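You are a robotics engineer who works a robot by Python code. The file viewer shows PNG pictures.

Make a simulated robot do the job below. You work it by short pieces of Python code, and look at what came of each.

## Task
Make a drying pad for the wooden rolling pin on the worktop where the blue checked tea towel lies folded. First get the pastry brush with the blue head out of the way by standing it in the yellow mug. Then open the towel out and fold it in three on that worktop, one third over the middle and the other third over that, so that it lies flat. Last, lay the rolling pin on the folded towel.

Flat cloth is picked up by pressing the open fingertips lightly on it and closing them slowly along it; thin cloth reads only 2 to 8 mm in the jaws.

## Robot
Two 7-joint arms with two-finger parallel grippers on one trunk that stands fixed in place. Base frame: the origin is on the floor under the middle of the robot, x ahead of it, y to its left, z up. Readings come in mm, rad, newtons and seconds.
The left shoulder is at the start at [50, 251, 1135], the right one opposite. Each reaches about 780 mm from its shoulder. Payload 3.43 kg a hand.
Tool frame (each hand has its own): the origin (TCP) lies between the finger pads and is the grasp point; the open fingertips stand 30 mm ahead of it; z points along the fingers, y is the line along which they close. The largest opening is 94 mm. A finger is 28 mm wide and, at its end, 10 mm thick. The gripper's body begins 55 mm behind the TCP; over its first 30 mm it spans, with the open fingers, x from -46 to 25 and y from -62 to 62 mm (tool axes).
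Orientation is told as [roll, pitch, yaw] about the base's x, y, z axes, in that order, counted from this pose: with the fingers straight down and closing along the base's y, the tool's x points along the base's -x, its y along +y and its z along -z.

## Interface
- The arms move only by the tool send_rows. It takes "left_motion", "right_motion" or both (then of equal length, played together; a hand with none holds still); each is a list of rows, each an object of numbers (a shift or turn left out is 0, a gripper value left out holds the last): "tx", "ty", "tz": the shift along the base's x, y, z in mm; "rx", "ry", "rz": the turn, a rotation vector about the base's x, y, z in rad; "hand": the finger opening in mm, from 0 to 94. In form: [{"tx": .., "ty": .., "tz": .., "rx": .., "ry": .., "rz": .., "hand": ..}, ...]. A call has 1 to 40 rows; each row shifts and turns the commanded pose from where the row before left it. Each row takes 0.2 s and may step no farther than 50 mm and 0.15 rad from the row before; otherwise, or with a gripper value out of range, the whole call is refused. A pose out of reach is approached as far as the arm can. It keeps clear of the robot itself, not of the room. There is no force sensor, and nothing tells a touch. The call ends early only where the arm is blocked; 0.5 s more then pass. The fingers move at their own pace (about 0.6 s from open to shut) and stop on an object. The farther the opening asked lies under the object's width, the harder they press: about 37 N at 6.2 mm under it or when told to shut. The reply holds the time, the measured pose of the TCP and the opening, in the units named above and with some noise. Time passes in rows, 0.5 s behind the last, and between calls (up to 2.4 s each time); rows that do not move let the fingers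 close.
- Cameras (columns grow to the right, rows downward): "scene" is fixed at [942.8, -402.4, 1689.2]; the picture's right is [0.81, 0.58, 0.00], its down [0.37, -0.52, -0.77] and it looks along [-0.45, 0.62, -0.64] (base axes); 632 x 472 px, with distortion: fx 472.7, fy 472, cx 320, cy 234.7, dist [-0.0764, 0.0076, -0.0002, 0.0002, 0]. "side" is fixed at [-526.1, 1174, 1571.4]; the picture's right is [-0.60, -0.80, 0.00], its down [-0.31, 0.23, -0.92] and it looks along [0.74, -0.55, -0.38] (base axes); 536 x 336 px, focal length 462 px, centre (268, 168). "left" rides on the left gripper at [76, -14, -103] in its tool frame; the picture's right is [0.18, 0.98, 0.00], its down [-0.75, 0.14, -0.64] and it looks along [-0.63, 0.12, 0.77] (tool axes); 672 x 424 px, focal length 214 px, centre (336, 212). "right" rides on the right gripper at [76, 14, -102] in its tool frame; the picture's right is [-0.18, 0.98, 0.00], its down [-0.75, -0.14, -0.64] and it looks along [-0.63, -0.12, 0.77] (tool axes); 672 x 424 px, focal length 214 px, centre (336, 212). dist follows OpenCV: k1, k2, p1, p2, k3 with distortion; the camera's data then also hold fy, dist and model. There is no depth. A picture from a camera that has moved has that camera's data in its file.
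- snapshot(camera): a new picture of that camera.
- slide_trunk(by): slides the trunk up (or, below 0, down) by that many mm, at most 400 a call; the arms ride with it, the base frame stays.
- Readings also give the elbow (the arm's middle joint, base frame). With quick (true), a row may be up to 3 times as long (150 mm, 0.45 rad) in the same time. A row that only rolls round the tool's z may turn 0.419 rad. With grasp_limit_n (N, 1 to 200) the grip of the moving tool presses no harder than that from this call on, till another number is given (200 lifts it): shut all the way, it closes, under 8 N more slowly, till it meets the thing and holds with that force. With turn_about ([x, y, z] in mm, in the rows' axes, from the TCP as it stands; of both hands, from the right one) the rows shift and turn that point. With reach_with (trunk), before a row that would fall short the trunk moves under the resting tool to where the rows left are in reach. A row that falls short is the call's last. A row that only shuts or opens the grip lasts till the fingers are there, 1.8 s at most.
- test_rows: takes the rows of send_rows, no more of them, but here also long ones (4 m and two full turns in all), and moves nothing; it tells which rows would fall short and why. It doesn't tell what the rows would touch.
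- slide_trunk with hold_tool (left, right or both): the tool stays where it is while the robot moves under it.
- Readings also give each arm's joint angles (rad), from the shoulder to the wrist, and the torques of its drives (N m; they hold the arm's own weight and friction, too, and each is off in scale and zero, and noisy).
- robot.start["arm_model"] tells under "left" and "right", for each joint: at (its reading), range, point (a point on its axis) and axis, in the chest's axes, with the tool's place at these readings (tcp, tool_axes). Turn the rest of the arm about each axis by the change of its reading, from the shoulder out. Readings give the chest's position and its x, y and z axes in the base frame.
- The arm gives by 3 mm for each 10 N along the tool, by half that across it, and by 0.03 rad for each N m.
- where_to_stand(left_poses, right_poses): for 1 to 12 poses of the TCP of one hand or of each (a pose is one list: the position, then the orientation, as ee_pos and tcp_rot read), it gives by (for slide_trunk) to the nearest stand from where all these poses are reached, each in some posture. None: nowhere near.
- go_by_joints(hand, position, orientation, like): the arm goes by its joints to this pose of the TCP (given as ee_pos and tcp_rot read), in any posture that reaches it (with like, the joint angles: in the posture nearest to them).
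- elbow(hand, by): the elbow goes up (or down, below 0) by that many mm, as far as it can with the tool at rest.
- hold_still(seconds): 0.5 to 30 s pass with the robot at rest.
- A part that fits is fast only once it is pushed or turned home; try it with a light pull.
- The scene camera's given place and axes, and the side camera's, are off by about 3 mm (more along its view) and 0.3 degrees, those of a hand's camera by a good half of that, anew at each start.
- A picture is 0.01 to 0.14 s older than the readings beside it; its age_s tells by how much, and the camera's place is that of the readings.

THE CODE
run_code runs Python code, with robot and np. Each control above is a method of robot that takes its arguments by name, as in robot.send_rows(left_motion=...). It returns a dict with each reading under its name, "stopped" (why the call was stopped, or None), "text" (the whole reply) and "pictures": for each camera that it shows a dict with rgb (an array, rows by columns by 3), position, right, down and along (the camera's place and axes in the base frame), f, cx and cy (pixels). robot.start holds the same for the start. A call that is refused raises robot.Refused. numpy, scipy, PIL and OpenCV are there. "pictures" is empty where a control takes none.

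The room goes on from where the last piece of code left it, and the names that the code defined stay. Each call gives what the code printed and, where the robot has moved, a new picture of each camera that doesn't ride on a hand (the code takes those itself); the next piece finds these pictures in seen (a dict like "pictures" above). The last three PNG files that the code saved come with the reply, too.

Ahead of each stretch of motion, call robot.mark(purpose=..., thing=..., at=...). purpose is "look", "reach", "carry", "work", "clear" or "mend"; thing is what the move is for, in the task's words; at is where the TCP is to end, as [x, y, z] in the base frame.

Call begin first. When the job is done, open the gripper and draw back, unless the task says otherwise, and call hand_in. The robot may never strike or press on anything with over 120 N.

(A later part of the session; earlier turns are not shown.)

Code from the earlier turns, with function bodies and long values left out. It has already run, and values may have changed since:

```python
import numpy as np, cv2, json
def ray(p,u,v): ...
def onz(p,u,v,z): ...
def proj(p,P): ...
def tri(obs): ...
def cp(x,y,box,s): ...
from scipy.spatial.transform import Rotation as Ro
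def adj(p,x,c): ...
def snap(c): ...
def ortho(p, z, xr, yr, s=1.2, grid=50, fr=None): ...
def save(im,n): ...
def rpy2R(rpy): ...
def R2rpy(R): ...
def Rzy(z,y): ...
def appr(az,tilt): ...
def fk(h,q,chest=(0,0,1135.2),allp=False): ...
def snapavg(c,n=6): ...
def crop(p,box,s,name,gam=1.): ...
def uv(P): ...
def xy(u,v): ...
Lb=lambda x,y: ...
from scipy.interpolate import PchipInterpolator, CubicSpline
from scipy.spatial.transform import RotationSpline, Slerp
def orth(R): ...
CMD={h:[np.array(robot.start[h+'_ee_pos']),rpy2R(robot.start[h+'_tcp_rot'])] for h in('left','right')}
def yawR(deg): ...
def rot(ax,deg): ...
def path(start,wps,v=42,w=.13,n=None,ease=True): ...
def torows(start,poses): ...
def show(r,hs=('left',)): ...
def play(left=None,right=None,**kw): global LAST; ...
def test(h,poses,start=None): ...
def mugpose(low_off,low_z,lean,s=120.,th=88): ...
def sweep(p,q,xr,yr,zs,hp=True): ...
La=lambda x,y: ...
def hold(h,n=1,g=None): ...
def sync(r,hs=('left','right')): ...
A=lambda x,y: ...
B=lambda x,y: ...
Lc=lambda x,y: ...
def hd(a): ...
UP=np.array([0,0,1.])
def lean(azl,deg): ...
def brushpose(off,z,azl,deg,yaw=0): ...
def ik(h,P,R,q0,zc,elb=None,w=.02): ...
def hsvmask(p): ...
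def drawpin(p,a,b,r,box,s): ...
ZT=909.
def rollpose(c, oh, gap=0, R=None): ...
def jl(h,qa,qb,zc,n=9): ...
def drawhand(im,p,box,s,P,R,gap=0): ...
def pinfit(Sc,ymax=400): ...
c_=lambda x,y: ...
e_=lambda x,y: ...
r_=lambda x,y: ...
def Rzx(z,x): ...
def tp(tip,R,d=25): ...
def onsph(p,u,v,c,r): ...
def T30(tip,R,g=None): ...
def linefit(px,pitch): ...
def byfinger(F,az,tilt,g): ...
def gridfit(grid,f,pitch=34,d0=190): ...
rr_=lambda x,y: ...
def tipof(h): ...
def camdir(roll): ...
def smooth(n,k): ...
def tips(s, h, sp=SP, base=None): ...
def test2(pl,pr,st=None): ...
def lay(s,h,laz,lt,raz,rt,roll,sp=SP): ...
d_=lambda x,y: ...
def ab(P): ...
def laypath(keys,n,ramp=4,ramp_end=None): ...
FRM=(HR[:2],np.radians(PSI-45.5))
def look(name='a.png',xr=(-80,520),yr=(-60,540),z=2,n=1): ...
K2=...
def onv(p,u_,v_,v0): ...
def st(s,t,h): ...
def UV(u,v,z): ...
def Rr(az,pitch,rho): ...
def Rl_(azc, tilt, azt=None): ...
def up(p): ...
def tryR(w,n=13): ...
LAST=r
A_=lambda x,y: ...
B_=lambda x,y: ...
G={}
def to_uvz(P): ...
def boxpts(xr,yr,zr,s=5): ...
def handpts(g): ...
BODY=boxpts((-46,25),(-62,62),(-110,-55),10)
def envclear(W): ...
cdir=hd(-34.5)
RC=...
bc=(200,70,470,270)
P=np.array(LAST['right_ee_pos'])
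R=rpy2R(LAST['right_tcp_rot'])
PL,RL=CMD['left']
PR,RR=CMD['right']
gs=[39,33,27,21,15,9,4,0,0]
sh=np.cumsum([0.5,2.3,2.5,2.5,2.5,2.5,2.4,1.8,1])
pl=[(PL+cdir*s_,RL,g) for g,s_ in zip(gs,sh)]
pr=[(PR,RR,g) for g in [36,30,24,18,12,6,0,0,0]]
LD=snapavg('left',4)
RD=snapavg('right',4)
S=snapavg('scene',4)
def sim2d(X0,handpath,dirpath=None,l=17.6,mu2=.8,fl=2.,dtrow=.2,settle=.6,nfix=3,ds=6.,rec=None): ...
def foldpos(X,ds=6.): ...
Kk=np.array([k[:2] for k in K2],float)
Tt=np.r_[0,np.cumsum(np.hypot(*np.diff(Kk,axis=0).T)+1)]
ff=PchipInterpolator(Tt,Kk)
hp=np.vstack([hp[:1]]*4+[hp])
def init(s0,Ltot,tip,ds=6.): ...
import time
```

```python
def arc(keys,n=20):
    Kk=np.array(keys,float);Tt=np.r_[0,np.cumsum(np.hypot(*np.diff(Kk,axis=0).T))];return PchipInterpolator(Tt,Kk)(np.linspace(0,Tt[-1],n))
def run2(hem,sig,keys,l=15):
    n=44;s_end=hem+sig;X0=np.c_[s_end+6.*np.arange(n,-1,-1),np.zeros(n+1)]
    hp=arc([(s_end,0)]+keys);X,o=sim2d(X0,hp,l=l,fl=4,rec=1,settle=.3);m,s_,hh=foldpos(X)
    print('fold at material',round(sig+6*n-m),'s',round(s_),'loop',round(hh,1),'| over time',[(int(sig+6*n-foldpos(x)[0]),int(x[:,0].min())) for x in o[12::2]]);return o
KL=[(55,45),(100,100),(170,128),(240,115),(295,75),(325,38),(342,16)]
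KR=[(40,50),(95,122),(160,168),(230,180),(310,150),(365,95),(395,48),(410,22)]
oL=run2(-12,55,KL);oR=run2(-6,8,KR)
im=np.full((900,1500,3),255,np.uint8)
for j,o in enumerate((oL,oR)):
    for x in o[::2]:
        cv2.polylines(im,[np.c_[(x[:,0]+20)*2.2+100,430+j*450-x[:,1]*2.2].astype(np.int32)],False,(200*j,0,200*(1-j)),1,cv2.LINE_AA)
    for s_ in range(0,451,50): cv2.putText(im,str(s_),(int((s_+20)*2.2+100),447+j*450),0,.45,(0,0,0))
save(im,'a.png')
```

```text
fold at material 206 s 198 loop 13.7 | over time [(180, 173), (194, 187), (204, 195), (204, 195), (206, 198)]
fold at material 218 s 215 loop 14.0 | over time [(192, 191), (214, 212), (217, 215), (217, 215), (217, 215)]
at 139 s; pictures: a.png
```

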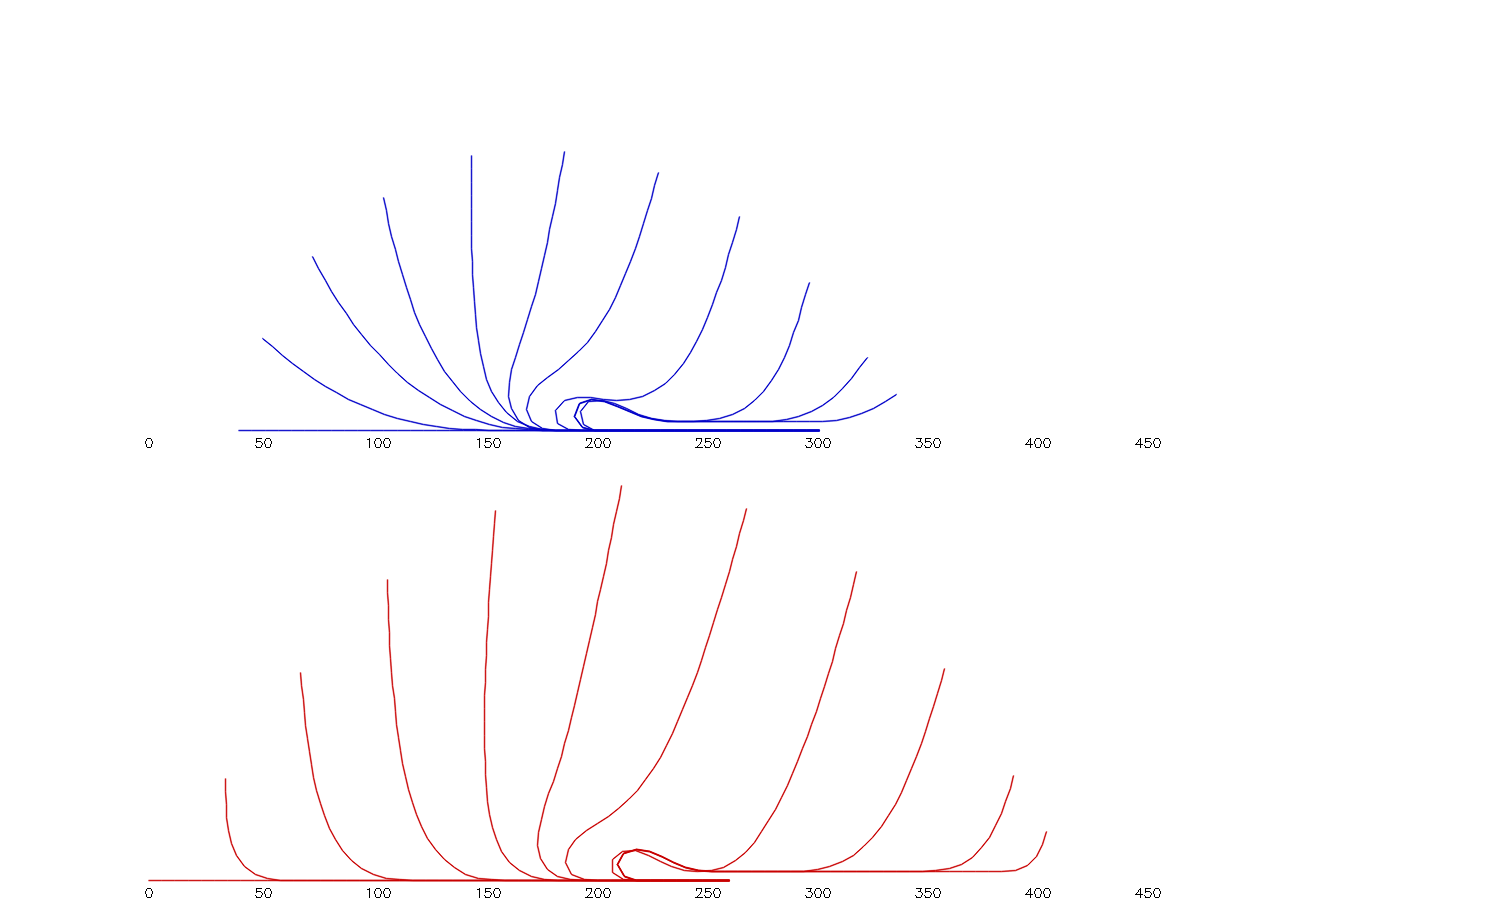

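```python
def path2(sl,sr,wl,wr,v=36,w=.138,n=None,r0=2,r1=4):
    D=[]
    for s0,wp in((sl,wl),(sr,wr)):
        Rs=Ro.from_matrix([s0[1]]+[x[1] for x in wp]);Ts=np.array([s0[0]+30*s0[1][:,2]]+[x[0]+30*x[1][:,2] for x in wp]);D.append((Ts,Rs))
    seg=np.max([np.maximum(np.linalg.norm(np.diff(T_,axis=0),axis=1)/v,(R_[1:]*R_[:-1].inv()).magnitude()/w) for T_,R_ in D],0)
    T=np.r_[0,np.cumsum(seg)];F=[(PchipInterpolator(T,T_),RotationSpline(T,R_)) for T_,R_ in D]
    tt=np.linspace(0,T[-1],800)
    c=np.r_[0,np.cumsum(np.max([np.maximum(np.linalg.norm(np.diff(fp(tt),axis=0),axis=1)/v,(fr(tt)[1:]*fr(tt)[:-1].inv()).magnitude()/w) for fp,fr in F],0)+1e-9)]
    if n is None: n=int(np.ceil(c[-1]+(r0+r1)/2))
    sp=np.minimum(np.minimum((np.arange(n)+.5)/r0,(n-.5-np.arange(n))/r1),1);t=np.interp(np.cumsum(sp)/sp.sum()*c[-1],c,tt);t[-1]=T[-1]
    out=[]
    for (fp,fr),wp in zip(F,(wl,wr)):
        o=[]
        for x in t:
            k=int(np.clip(np.searchsorted(T,x-1e-9)-1,0,len(wp)-1));o.append(T30(fp(x),fr(x).as_matrix(),wp[k][2]))
        out.append(o)
    return out
print(ab(tipof('left')),ab(tipof('right')))
KK=[((42,52,-35),(85,18,82),(42,414,11),(-34,0,10)),
((60,34,40),(88,9,107),(53,414,40),(-30,1,10)),
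((102,24,120),(84,4,135),(101,415,101),(-22,5,12)),
((157,23,164),(77,0,160),(156,416,125),(-15,10,14)),
((222,24,175),(70,-4,182),(201,417,124),(-9,14,16)),
((298,26,146),(65,-12,202),(255,418,101),(-3,19,18)),
((353,27,93),(63,-20,219),(294,419,66),(2,23,19)),
((386,28,52),(62,-25,230),(319,420,37),(5,26,20)),
((402,28,30),(62,-28,236),(333,420,20),(7,27,20))]
wr=[T30(st(*k[0]),Rr(*k[1])) for k in KK];wl=[T30(st(*k[2]),Rl_(*k[3])) for k in KK]
pl,pr=path2(CMD['left'],CMD['right'],wl,wr,r1=3)
HP0=handpts(2)
for a_,b_ in zip(pl,pr):
    ta=a_[0]+30*a_[1][:,2];tb=b_[0]+30*b_[1][:,2]
    print(ab(ta),ab(tb),'span',round(np.linalg.norm(ta-tb)),'env',round(envclear(b_[0]+HP0@b_[1].T)) if tb[2]<960 and uv(tb)[1]<20 else '', 'low',round((b_[0]+BODY@b_[1].T)[:,2].min()-ZT),'camL',ab(a_[0]+a_[1]@np.array([76,-14,-103])))
test2(pl,pr);
```

```text
[ 41.3 414.   -0.5] [ 53.8  81.4 -77.2]
[ 41.3 414.    0.3] [ 51.6  77.9 -73.4] span 344 env 18 low -192 camL [ 56.7 489.7 133.3]
[ 41.4 414.    3.3] [ 46.1  67.8 -61.5] span 352 env 28 low -176 camL [ 56.7 489.7 136.2]
[ 41.8 414.    8.1] [ 42.   56.5 -44.5] span 361 env 31 low -153 camL [ 56.9 489.8 141.1]
[ 42.4 414.   13.8] [ 43.1  48.7 -26. ] span 367 env 31 low -127 camL [ 56.9 489.9 146.8]
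[ 44.5 414.   20.6] [47.  43.1 -5.9] span 372 env 34 low -101 camL [ 57.6 490.  153.7]
[ 47.9 414.   28.7] [52.6 38.6 15.4] span 376 env 36 low -79 camL [ 58.9 490.  162. ]
[ 52.3 414.   38.4] [59.  34.6 36.9] span 379 env 44 low -57 camL [ 60.2 489.8 172. ]
[ 59.8 414.1  52.2] [67.  30.8 59. ] span 383 env  low -34 camL [ 63.5 489.5 186.2]
[ 72.5 414.4  70.8] [77.8 27.8 82.2] span 387 env  low -9 camL [ 71.3 489.1 205.2]
[ 87.7 414.7  89.1] [ 90.4  25.5 103.9] span 389 env  low 15 camL [ 80.9 488.4 224. ]
[102.6 415.  102.1] [103.5  23.8 121.8] span 392 env  low 36 camL [ 90.  487.3 237.3]
[118.1 415.3 111.8] [117.8  23.  137.6] span 393 env  low 57 camL [ 99.6 485.9 247.3]
[134.7 415.6 120.1] [133.8  22.9 151.7] span 394 env  low 78 camL [110.3 484.3 255.6]
[151.1 415.9 124.7] [151.3  23.  161.9] span 395 env  low 95 camL [121.1 482.6 260. ]
[166.  416.2 124.9] [169.9  23.1 167.6] span 395 env  low 108 camL [130.8 480.9 260. ]
[179.9 416.5 124.7] [190.3  23.4 172.1] span 396 env  low 121 camL [139.8 479.3 259.3]
[194.3 416.9 124.3] [212.2  23.8 174.7] span 397 env  low 132 camL [149.2 477.3 258.3]
[210.7 417.2 122.5] [235.7  24.3 173.4] span 397 env  low 129 camL [160.1 475.  255.8]
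[229.2 417.5 115.3] [261.8  25.  164.7] span 397 env  low 118 camL [172.9 472.2 247.6]
[247.7 417.8 105.3] [287.8  25.8 151.7] span 397 env  low 105 camL [185.7 469.4 236.3]
[264.2 418.2  94.6] [311.1  26.3 136.8] span 397 env  low 91 camL [196.9 466.8 224.1]
[279.4 418.6  81. ] [332.6  26.6 115.8] span 397 env  low 72 camL [206.9 464.3 208.7]
[294.4 419.   65.6] [353.5  27.   92.4] span 397 env  low 51 camL [216.8 461.5 191.4]
[309.5 419.7  48.4] [374.   27.7  67.7] span 398 env  low 31 camL [226.7 458.4 172.1]
[322.4 420.   32.9] [390.1  28.   46.6] span 398 env  low 14 camL [235.5 456.1 154.7]
[330.3 420.   23.3] [399.1  28.   34.1] span 398 env  low 5 camL [241.2 454.8 143.8]
[333. 420.  20.] [402.  28.  30.] span 398 env  low 2 camL [243.2 454.3 140.1]
27 30.902 0.133 every row is in reach
at 139 s; pictures: scene, side
```

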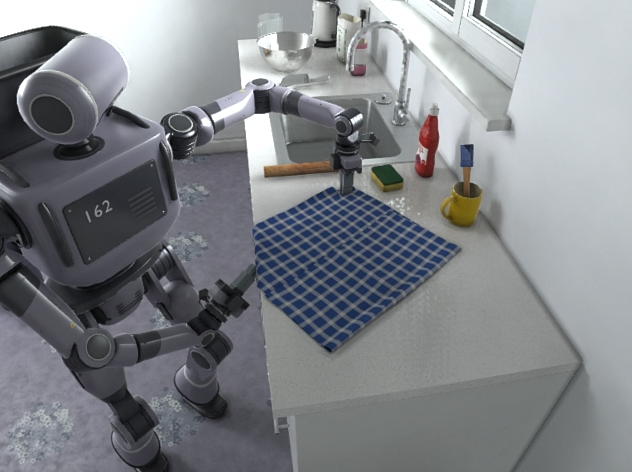

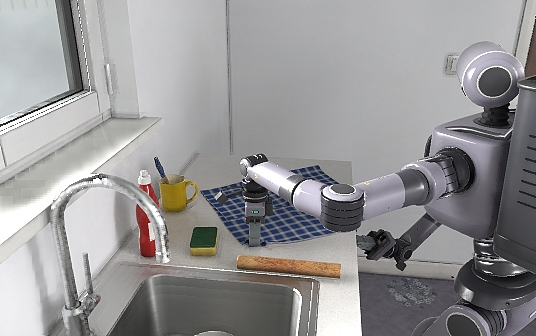

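```python
KK[5]=((298,26,146),(65,-15,202),(255,418,101),(-3,19,18))
KK[6]=((353,27,93),(63,-25,219),(294,419,66),(2,23,19))
KK[7]=((386,28,52),(62,-32,231),(319,420,37),(5,26,20))
KK[8]=((402,28,30),(62,-35,238),(333,420,20),(7,27,20))
wr=[T30(st(*k[0]),Rr(*k[1])) for k in KK];wl=[T30(st(*k[2]),Rl_(*k[3])) for k in KK]
pl,pr=path2(CMD['left'],CMD['right'],wl[:6],wr[:6],r1=2)
pl2,pr2=path2(pl[-1],pr[-1],wl[6:],wr[6:],r1=3)
print(round((pr2[-1][0]+BODY@pr2[-1][1].T)[:,2].min()-ZT),len(pl))
r=test2(pl+pl2,pr+pr2)
if 'every row' in r['text']:
    robot.mark(purpose='work',thing='blue checked tea towel: fold the near third over the other two',at=[float(x) for x in pl2[-1][0].round()])
    r=play(left=pl,right=pr)
    S=snap('scene');D=snap('side');LE=snap('left');RE=snap('right')
    crop(S,(240,150,480,365),5,'a.png',.8);crop(D,(180,130,380,270),7,'b.png',.8);save(np.hstack([crop(LE,(136,0,536,300),2,None,.7),crop(RE,(136,0,536,300),2,None,.7)]),'c.png')
```

```text
16 21
29 27.447 0.137 every row is in reach
t 143.3 stopped None
left [552.9, 518.2, 1038.4] err [-0.1  0.8  0. ] [ 0.001 -0.     0.005] gap 2.4 q [1.379, 0.99, -0.913, 1.134, 1.126, -1.656, -1.602] elbow [224.0, 489.2, 1111.7] tau [9.99, 3.37, 4.28, 2.74, -0.14, 0.43, 0.1]
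right [508.9, 102.5, 1062.4] err [ 1.7  0.3 -0.4] [ 0.003 -0.001 -0.007] gap 2.0 q [0.738, -0.105, -0.538, 1.66, -2.33, 1.066, 0.07] elbow [262.5, -210.3, 928.1] tau [11.7, -3.16, 2.49, 4.75, 0.22, -1.14, 0.0]
chest [0.4, -1.1, 1133.3]
at 144 s; pictures: scene, side, a.png, b.png, c.png
```

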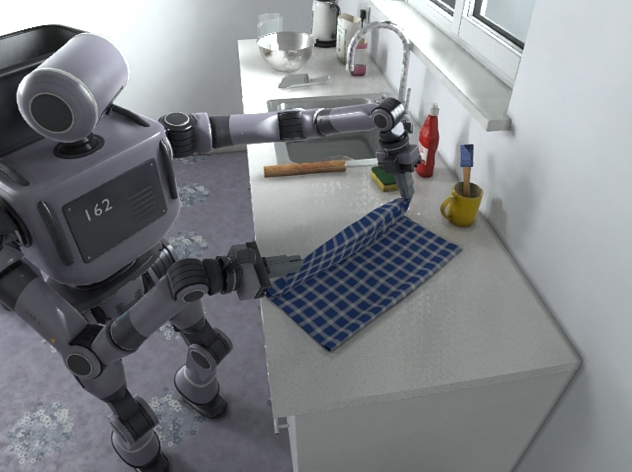

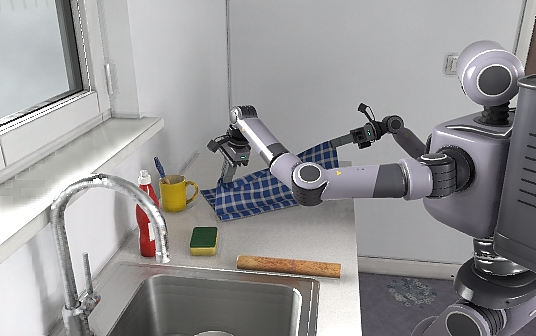

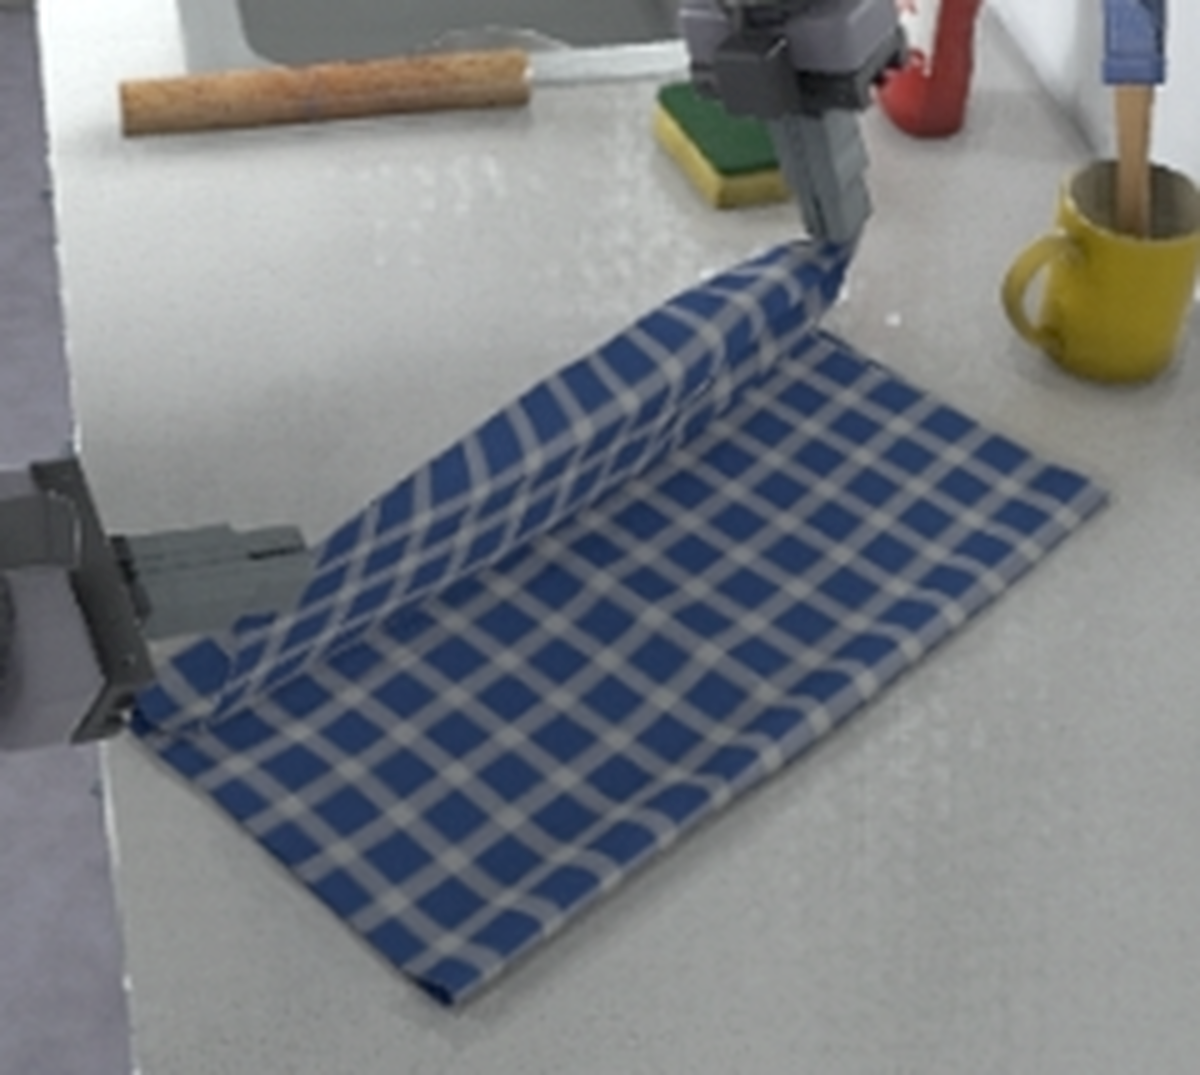

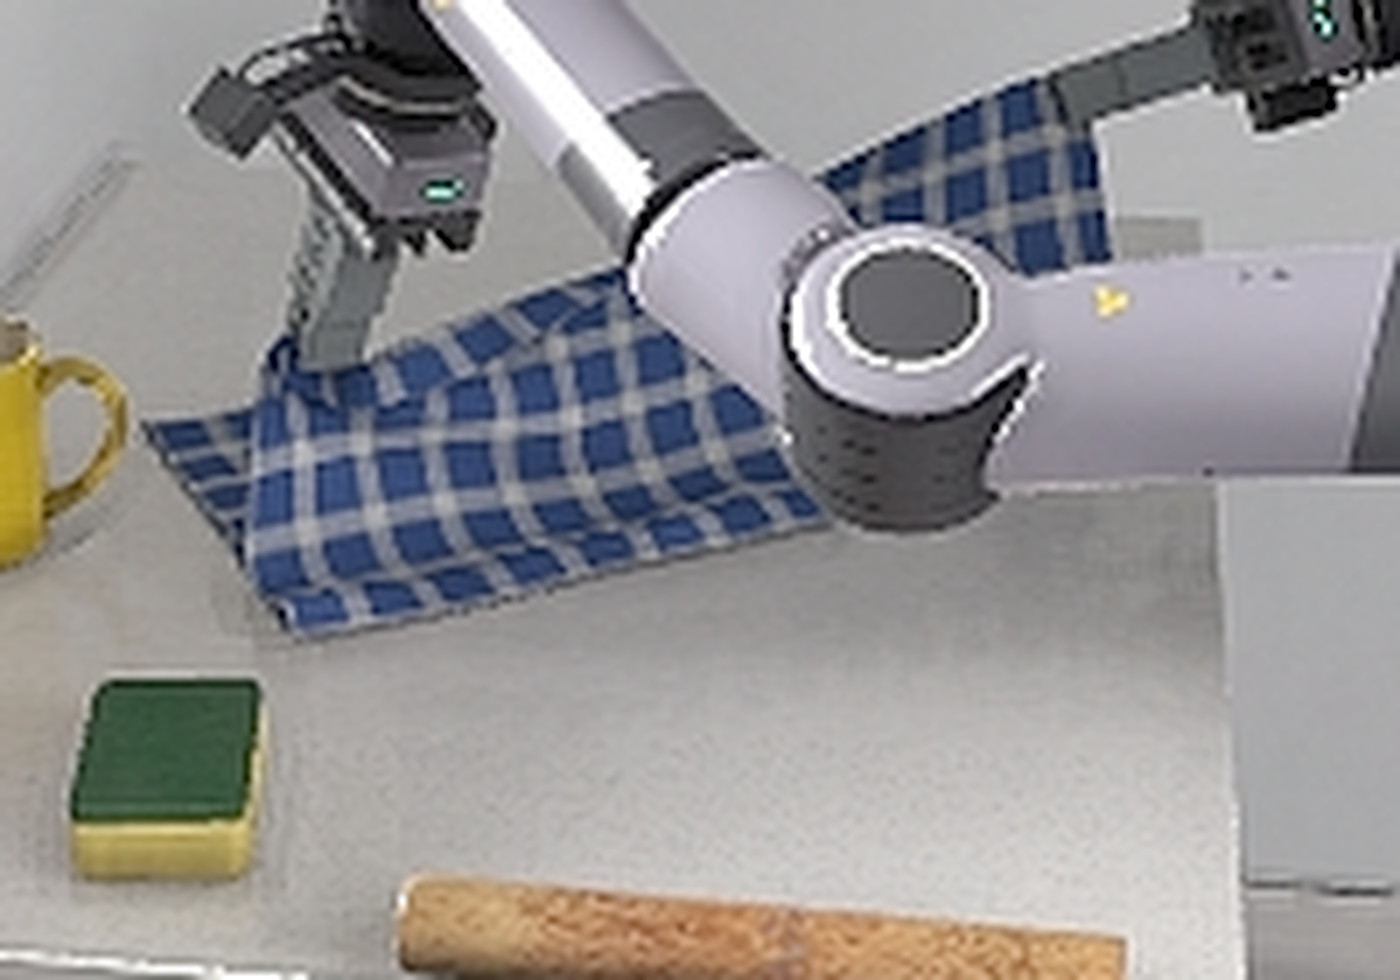

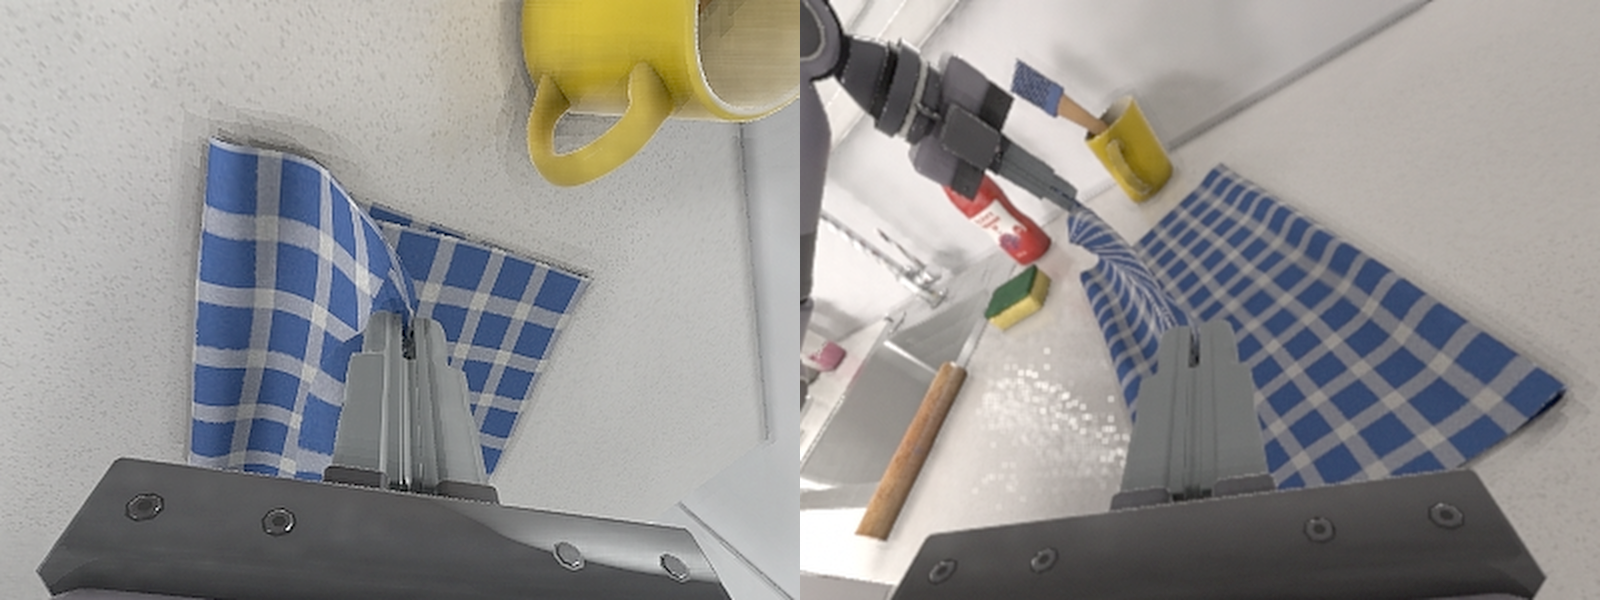

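```python
LE=snapavg('left',3);RE=snapavg('right',3);D=snapavg('side',4);S=snapavg('scene',4)
for px in[(207,140),(198,280),(190,455)]:
    print('L',[ab(onz(LE,*cp(*px,(136,0),2),ZT+h_)) for h_ in(6,10)])
print(ab(tri([(LE,*cp(209,138,(136,0),2)),(D,*cp(283,612,(180,130),7))])[0]))
for px in[(292,633),(500,590),(820,523)]:
    print('D',[ab(onz(D,*cp(*px,(180,130),7),ZT+h_)) for h_ in(1,4)])
print('S',[ab(onz(S,*cp(128,715,(240,150),5),ZT+h_)) for h_ in(4,10)])
print('far L',ab(onz(LE,*cp(592,276,(136,0),2),ZT+8)),'far R',ab(onz(RE,*cp(1565-800,390,(136,0),2),ZT+8)))
crop(LE,(220,50,380,250),6,'a.png',.7)
crop(S,(250,240,340,315),14,'b.png',.7)
crop(RE,(230,70,380,220),7,'c.png',.7)
```

```text
L [array([186.5, 457.6,   6. ]), array([186.6, 457.8,  10. ])]
L [array([188.6, 400. ,   6. ]), array([188.6, 401.3,  10. ])]
L [array([194. , 295.7,   6. ]), array([193.9, 298.8,  10. ])]
[187.7 460.6  18.6]
D [array([200. , 454.7,   1. ]), array([194.8, 456.3,   4. ])]
D [array([199.2, 360.6,   1. ]), array([194. , 362.7,   4. ])]
D [array([198.6, 205.8,   1. ]), array([193.4, 208.5,   4. ])]
S [array([208. ,   1.3,   4. ]), array([212.8,  -1.8,  10. ])]
far L [410.  458.7   8. ] far R [424.9   3.3   8. ]
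at 144 s; pictures: a.png, b.png, c.png
```

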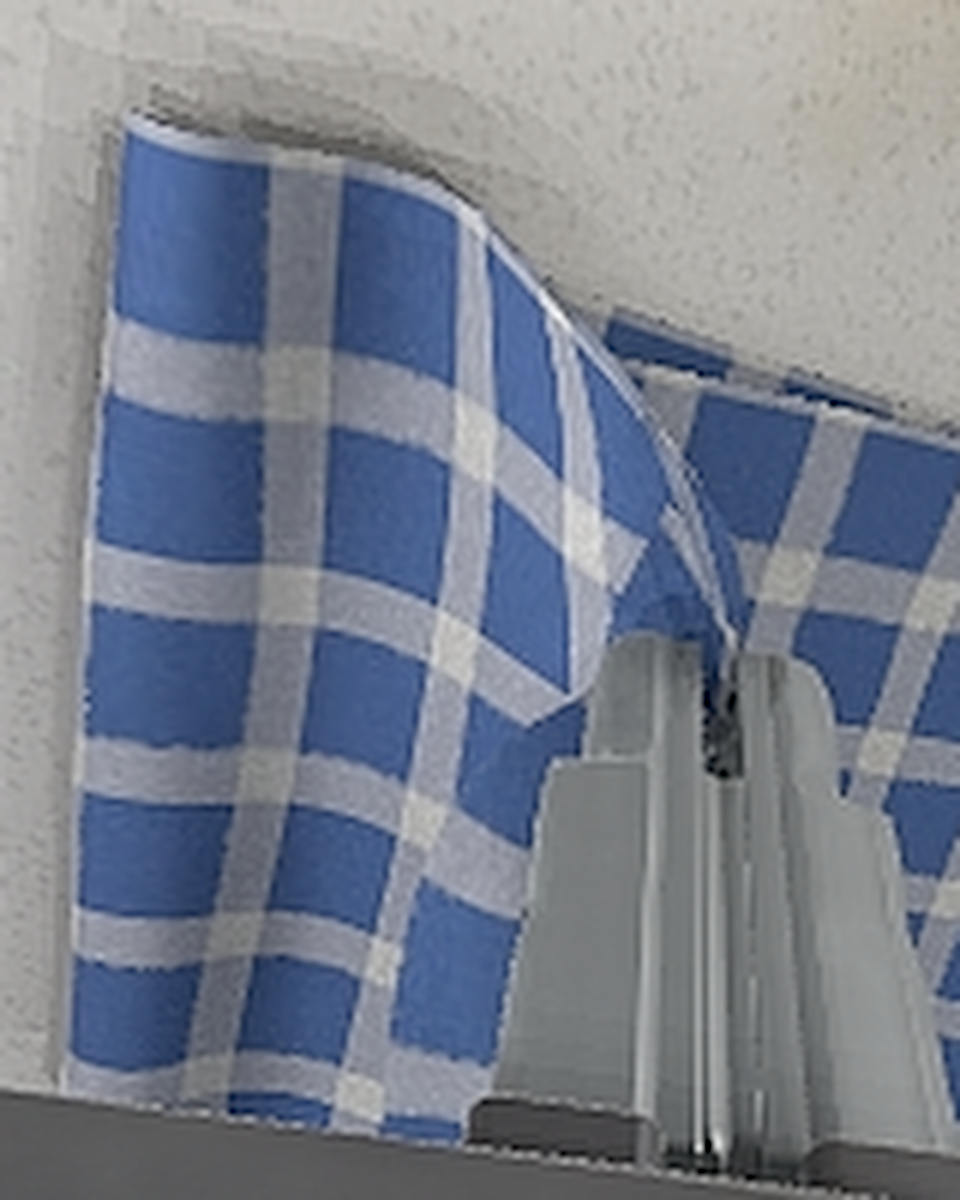

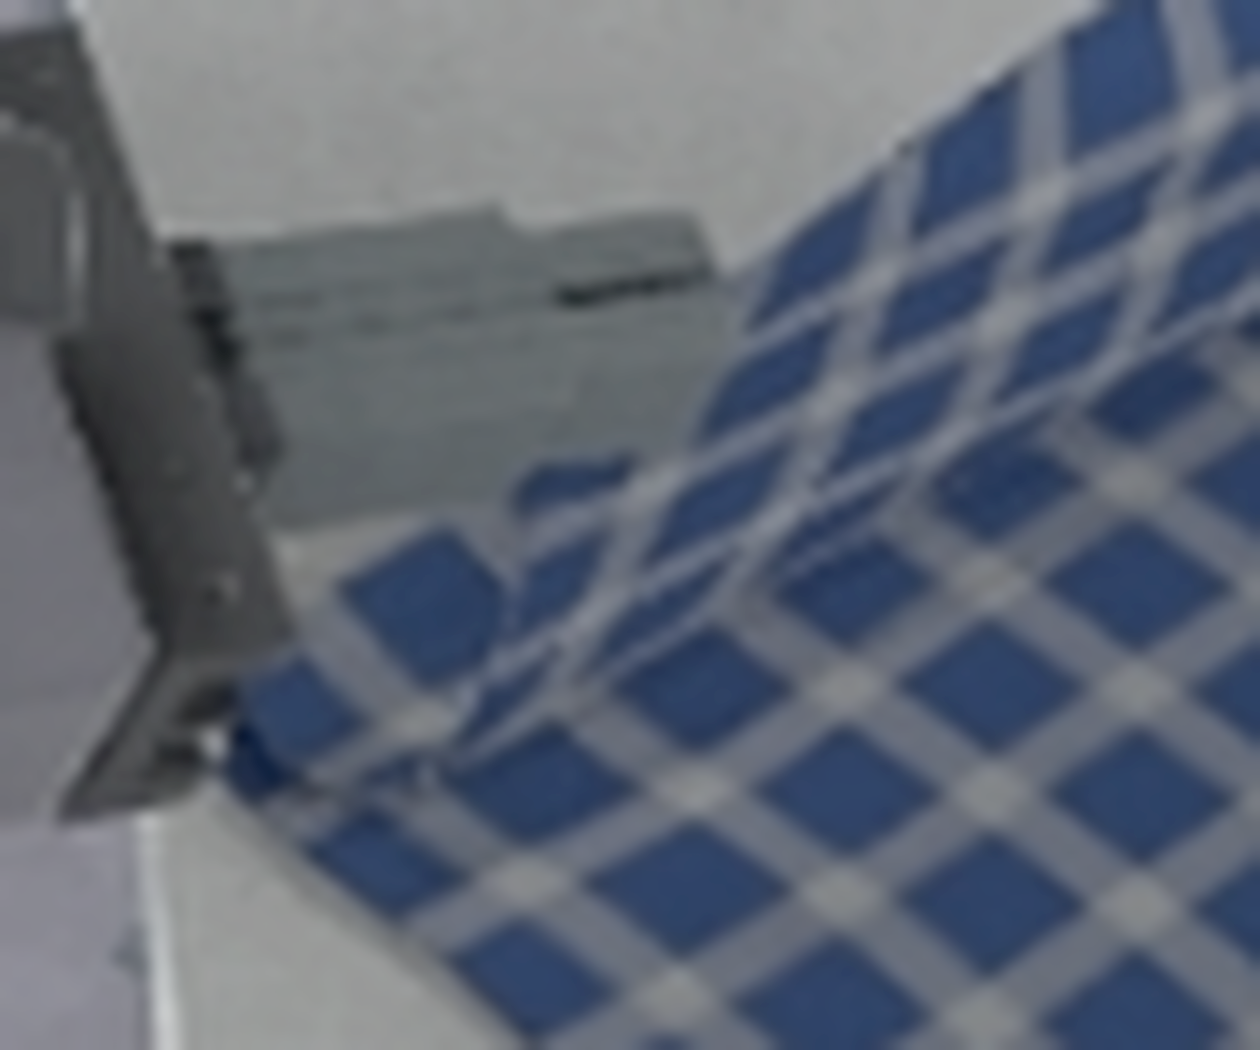

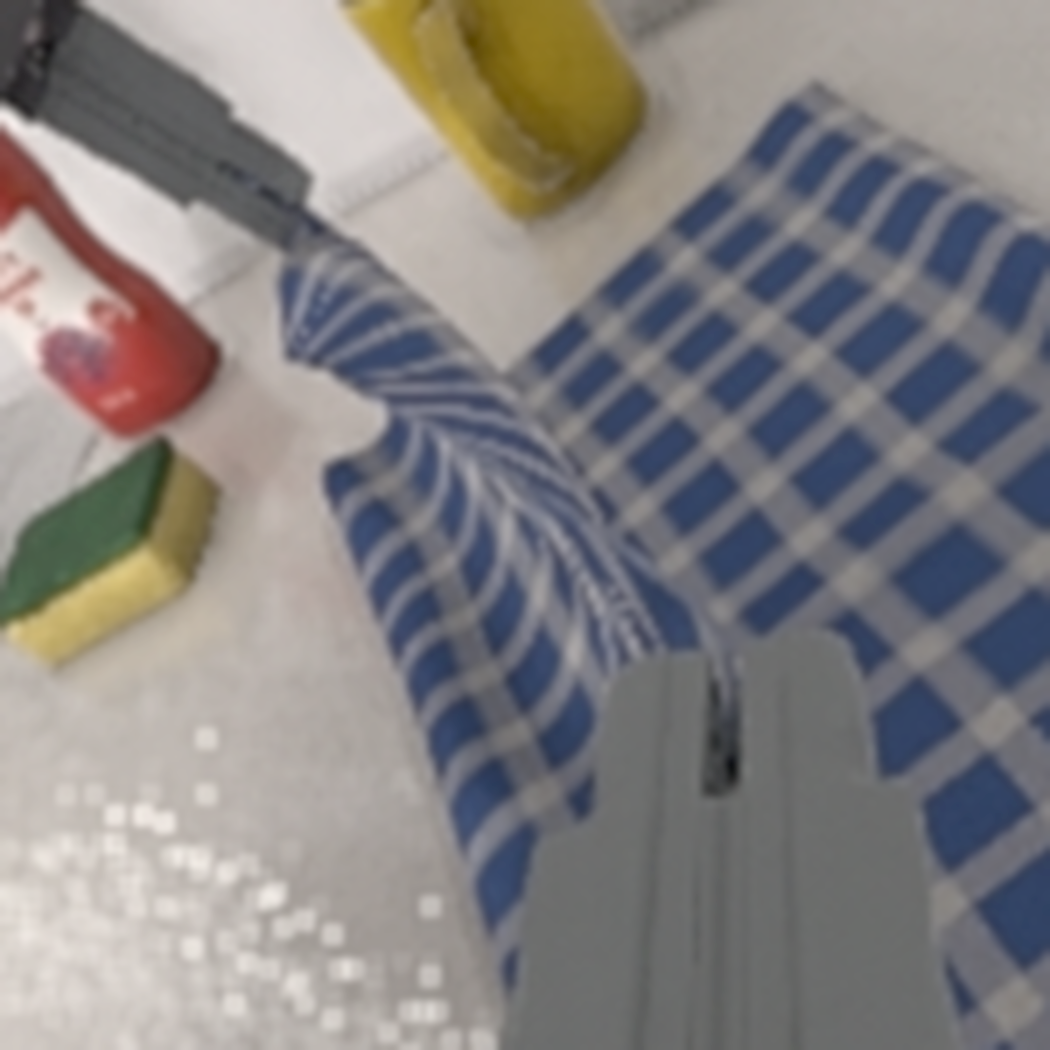

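```python
wl[8]=T30(st(332,421,22),Rl_(7,27,20))
pl2,pr2=path2(CMD['left'],CMD['right'],wl[6:],wr[6:],r1=3,v=30)
r=test2(pl2,pr2)
if 'every row' in r['text']:
    r=play(left=pl2,right=pr2)
    S=snapavg('scene',3);D=snapavg('side',3);LF=snapavg('left',3);RF=snapavg('right',3)
    save(ortho(S,ZT+5,(150,470),(-40,500),2.6,50,FRM),'a.png');crop(S,(260,170,480,365),6,'b.png',.8);save(np.hstack([crop(LF,(136,0,536,300),2,None,.7),crop(RF,(136,0,536,300),2,None,.7)]),'c.png')
```

```text
8 27.454 0.134 every row is in reach
t 145.6 stopped None
left [625.4, 502.3, 956.6] err [ 0.   0.2 -1.1] [0.006 0.002 0.004] gap 2.4 q [1.29, 0.819, -0.979, 0.925, 1.011, -1.312, -1.424] elbow [263.6, 455.3, 1083.4] tau [11.24, 3.76, 3.88, 3.46, -0.19, 0.42, 0.17]
right [610.6, 87.2, 957.2] err [0.7 1.  1. ] [-0.003  0.001 -0.005] gap 2.0 q [0.976, -0.168, -0.518, 1.011, -2.313, 1.091, 0.468] elbow [302.2, -190.8, 979.4] tau [14.51, -2.25, 2.7, 5.62, 0.31, -0.8, 0.0]
chest [0.7, -0.4, 1131.1]
at 146 s; pictures: scene, side, a.png, b.png, c.png
```

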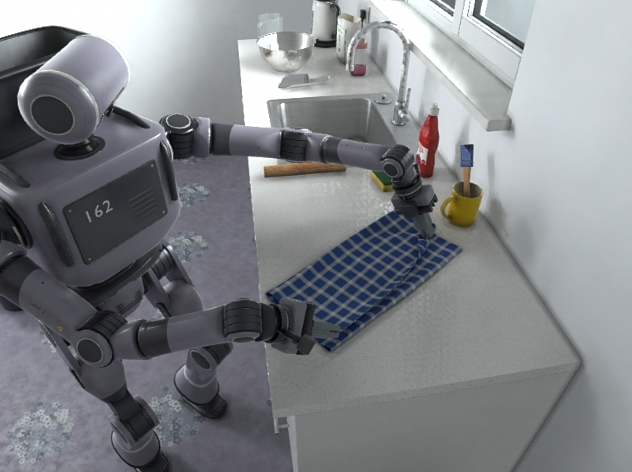

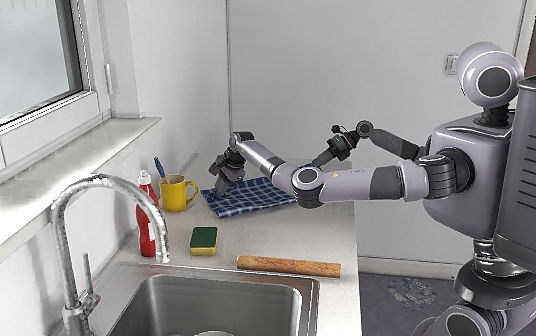

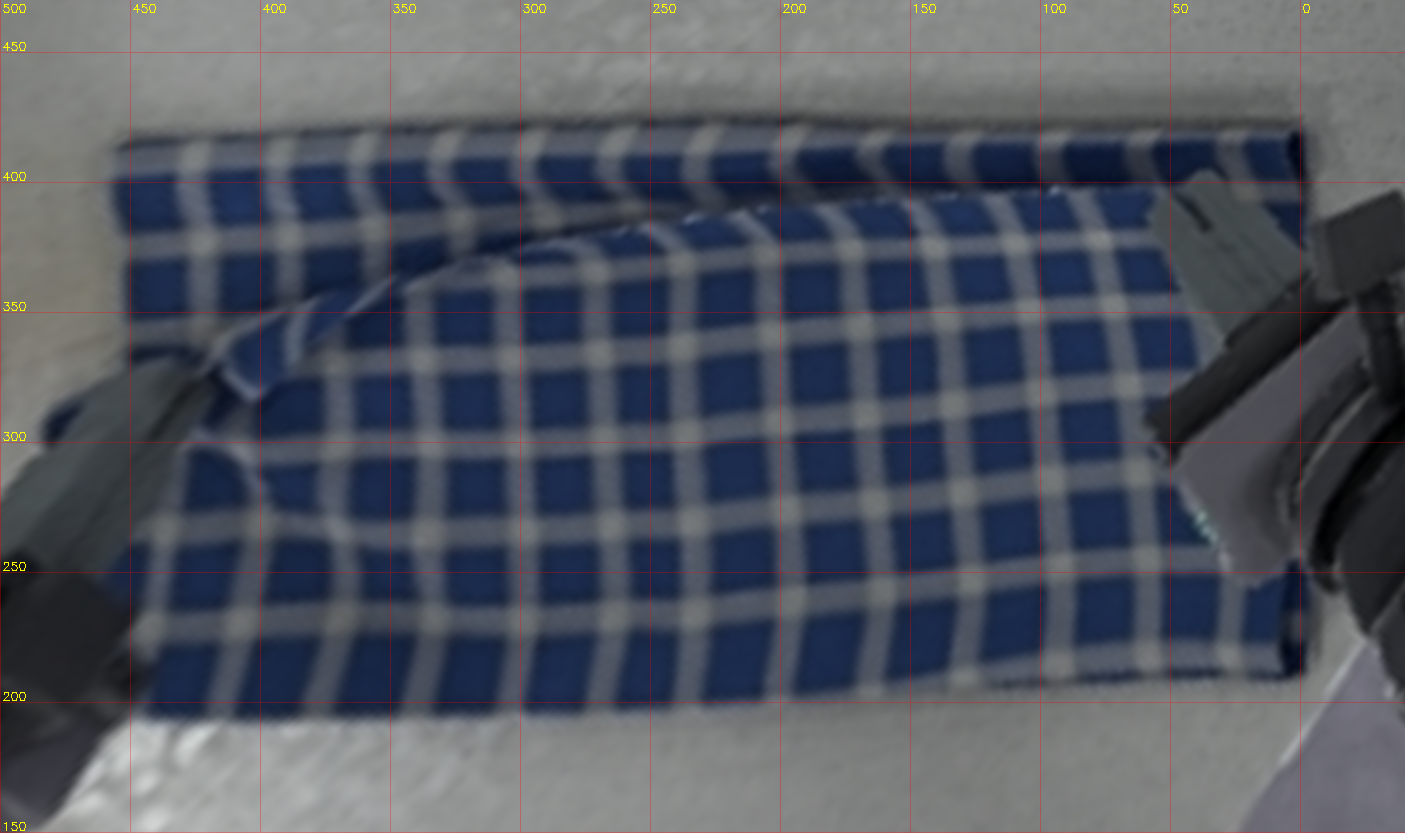

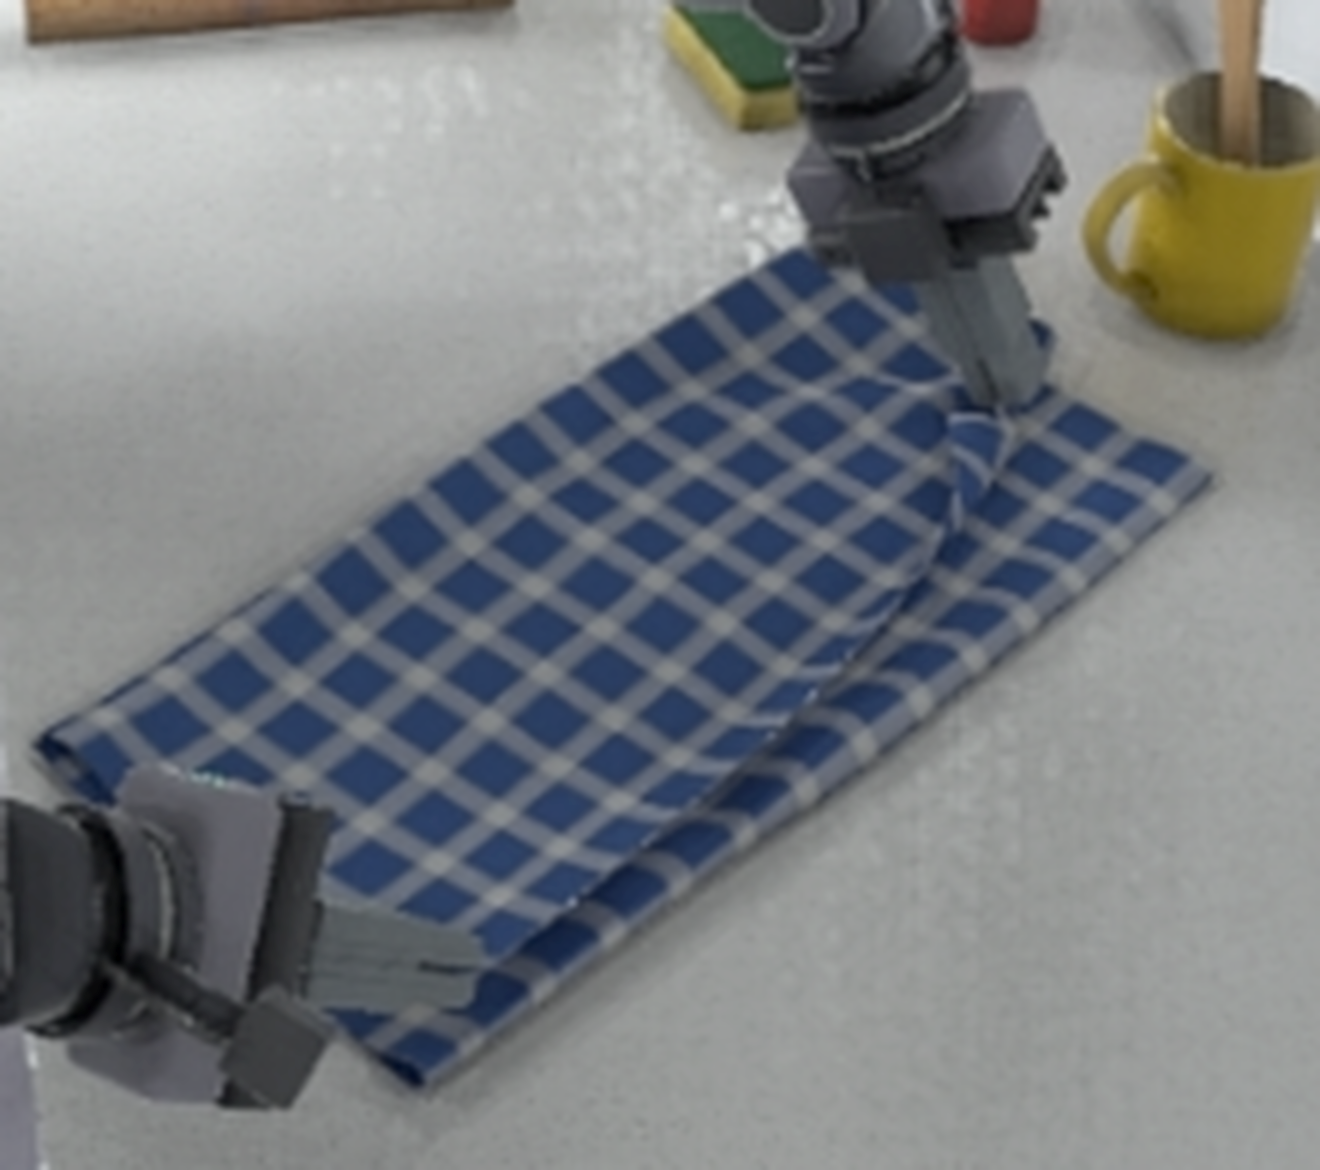

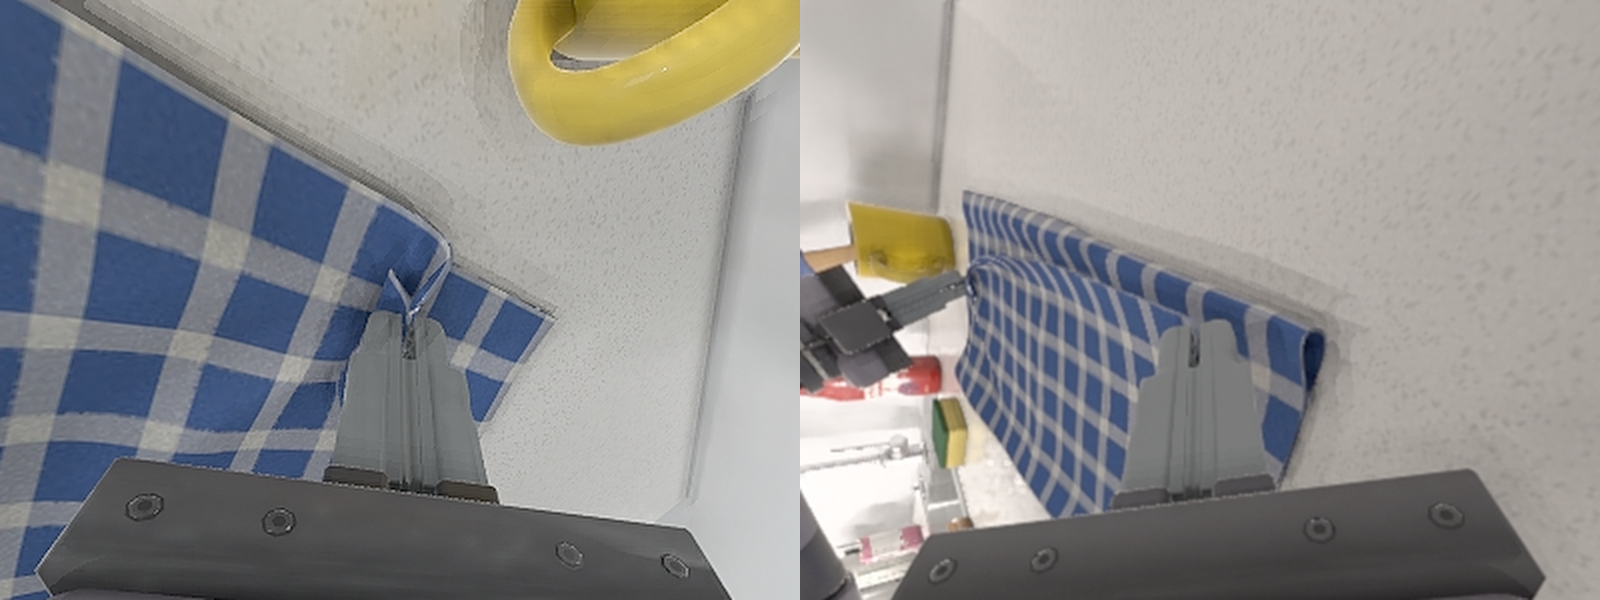

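```python
RLc,RRc=CMD['left'][1],CMD['right'][1];tr0=tipof('right')
wl=[T30(st(352,421,31),RLc,28),T30(st(366,418,80),Rl_(7,28,20),28)]
wr=[T30(tr0-RRc[:,2]*30+UP*-4,RRc,16),T30(tr0-RRc[:,2]*75+UP*15,Rr(62,-35,228),16)]
pl,pr=path2(CMD['left'],CMD['right'],wl,wr,v=20,r1=2)
r=test2(pl,pr)
if 'every row' in r['text']:
    robot.mark(purpose='clear',thing='blue checked tea towel, folded in three',at=[float(x) for x in pl[-1][0].round()])
    play(left=hold('left',1,28),right=hold('right',1,16))
    r=play(left=pl,right=pr)
    S=snapavg('scene',3);D=snapavg('side',3);LF=snapavg('left',3);RF=snapavg('right',3)
    save(ortho(S,ZT+5,(150,470),(-40,500),2.6,50,FRM),'a.png');crop(S,(260,170,480,365),6,'b.png',.8);save(np.hstack([crop(LF,(136,0,536,300),2,None,.7),crop(RF,(136,0,536,300),2,None,.7)]),'c.png')
```

```text
7 17.481 0.062 every row is in reach
t 146.3 stopped None
left [625.3, 502.3, 956.7] err [-0.1  0.2 -1. ] [0.006 0.002 0.004] gap 28.5 q [1.29, 0.819, -0.979, 0.927, 1.011, -1.312, -1.424] elbow [259.9, 456.0, 1080.1] tau [11.74, 3.52, 3.78, 3.48, -0.15, 0.47, 0.11]
right [611.8, 87.9, 955.6] err [ 1.9  1.7 -0.6] [-0.003  0.001 -0.005] gap 15.8 q [0.974, -0.168, -0.518, 1.011, -2.313, 1.089, 0.468] elbow [302.2, -190.8, 979.4] tau [15.3, -2.89, 2.49, 5.56, 0.38, -0.8, 0.02]
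chest [0.7, -0.3, 1131.1]
t 148.2 stopped None
left [656.1, 491.4, 1016.9] err [-1.4 -0.2  1.4] [0.004 0.006 0.005] gap 28.5 q [1.482, 0.661, -0.984, 0.668, 0.962, -1.365, -1.527] elbow [298.4, 421.7, 1122.3] tau [12.4, 0.96, 2.55, 4.25, -0.13, 0.49, 0.11]
right [581.2, 33.2, 1014.8] err [0.1 1.3 0.6] [ 0.003  0.    -0.005] gap 15.8 q [0.953, 0.0, -0.517, 1.36, -2.25, 1.288, 0.461] elbow [306.4, -240.2, 971.8] tau [14.64, -2.26, 3.57, 4.43, 0.41, -0.95, -0.06]
chest [0.7, -0.3, 1131.1]
at 148 s; pictures: scene, side, a.png, b.png, c.png
```

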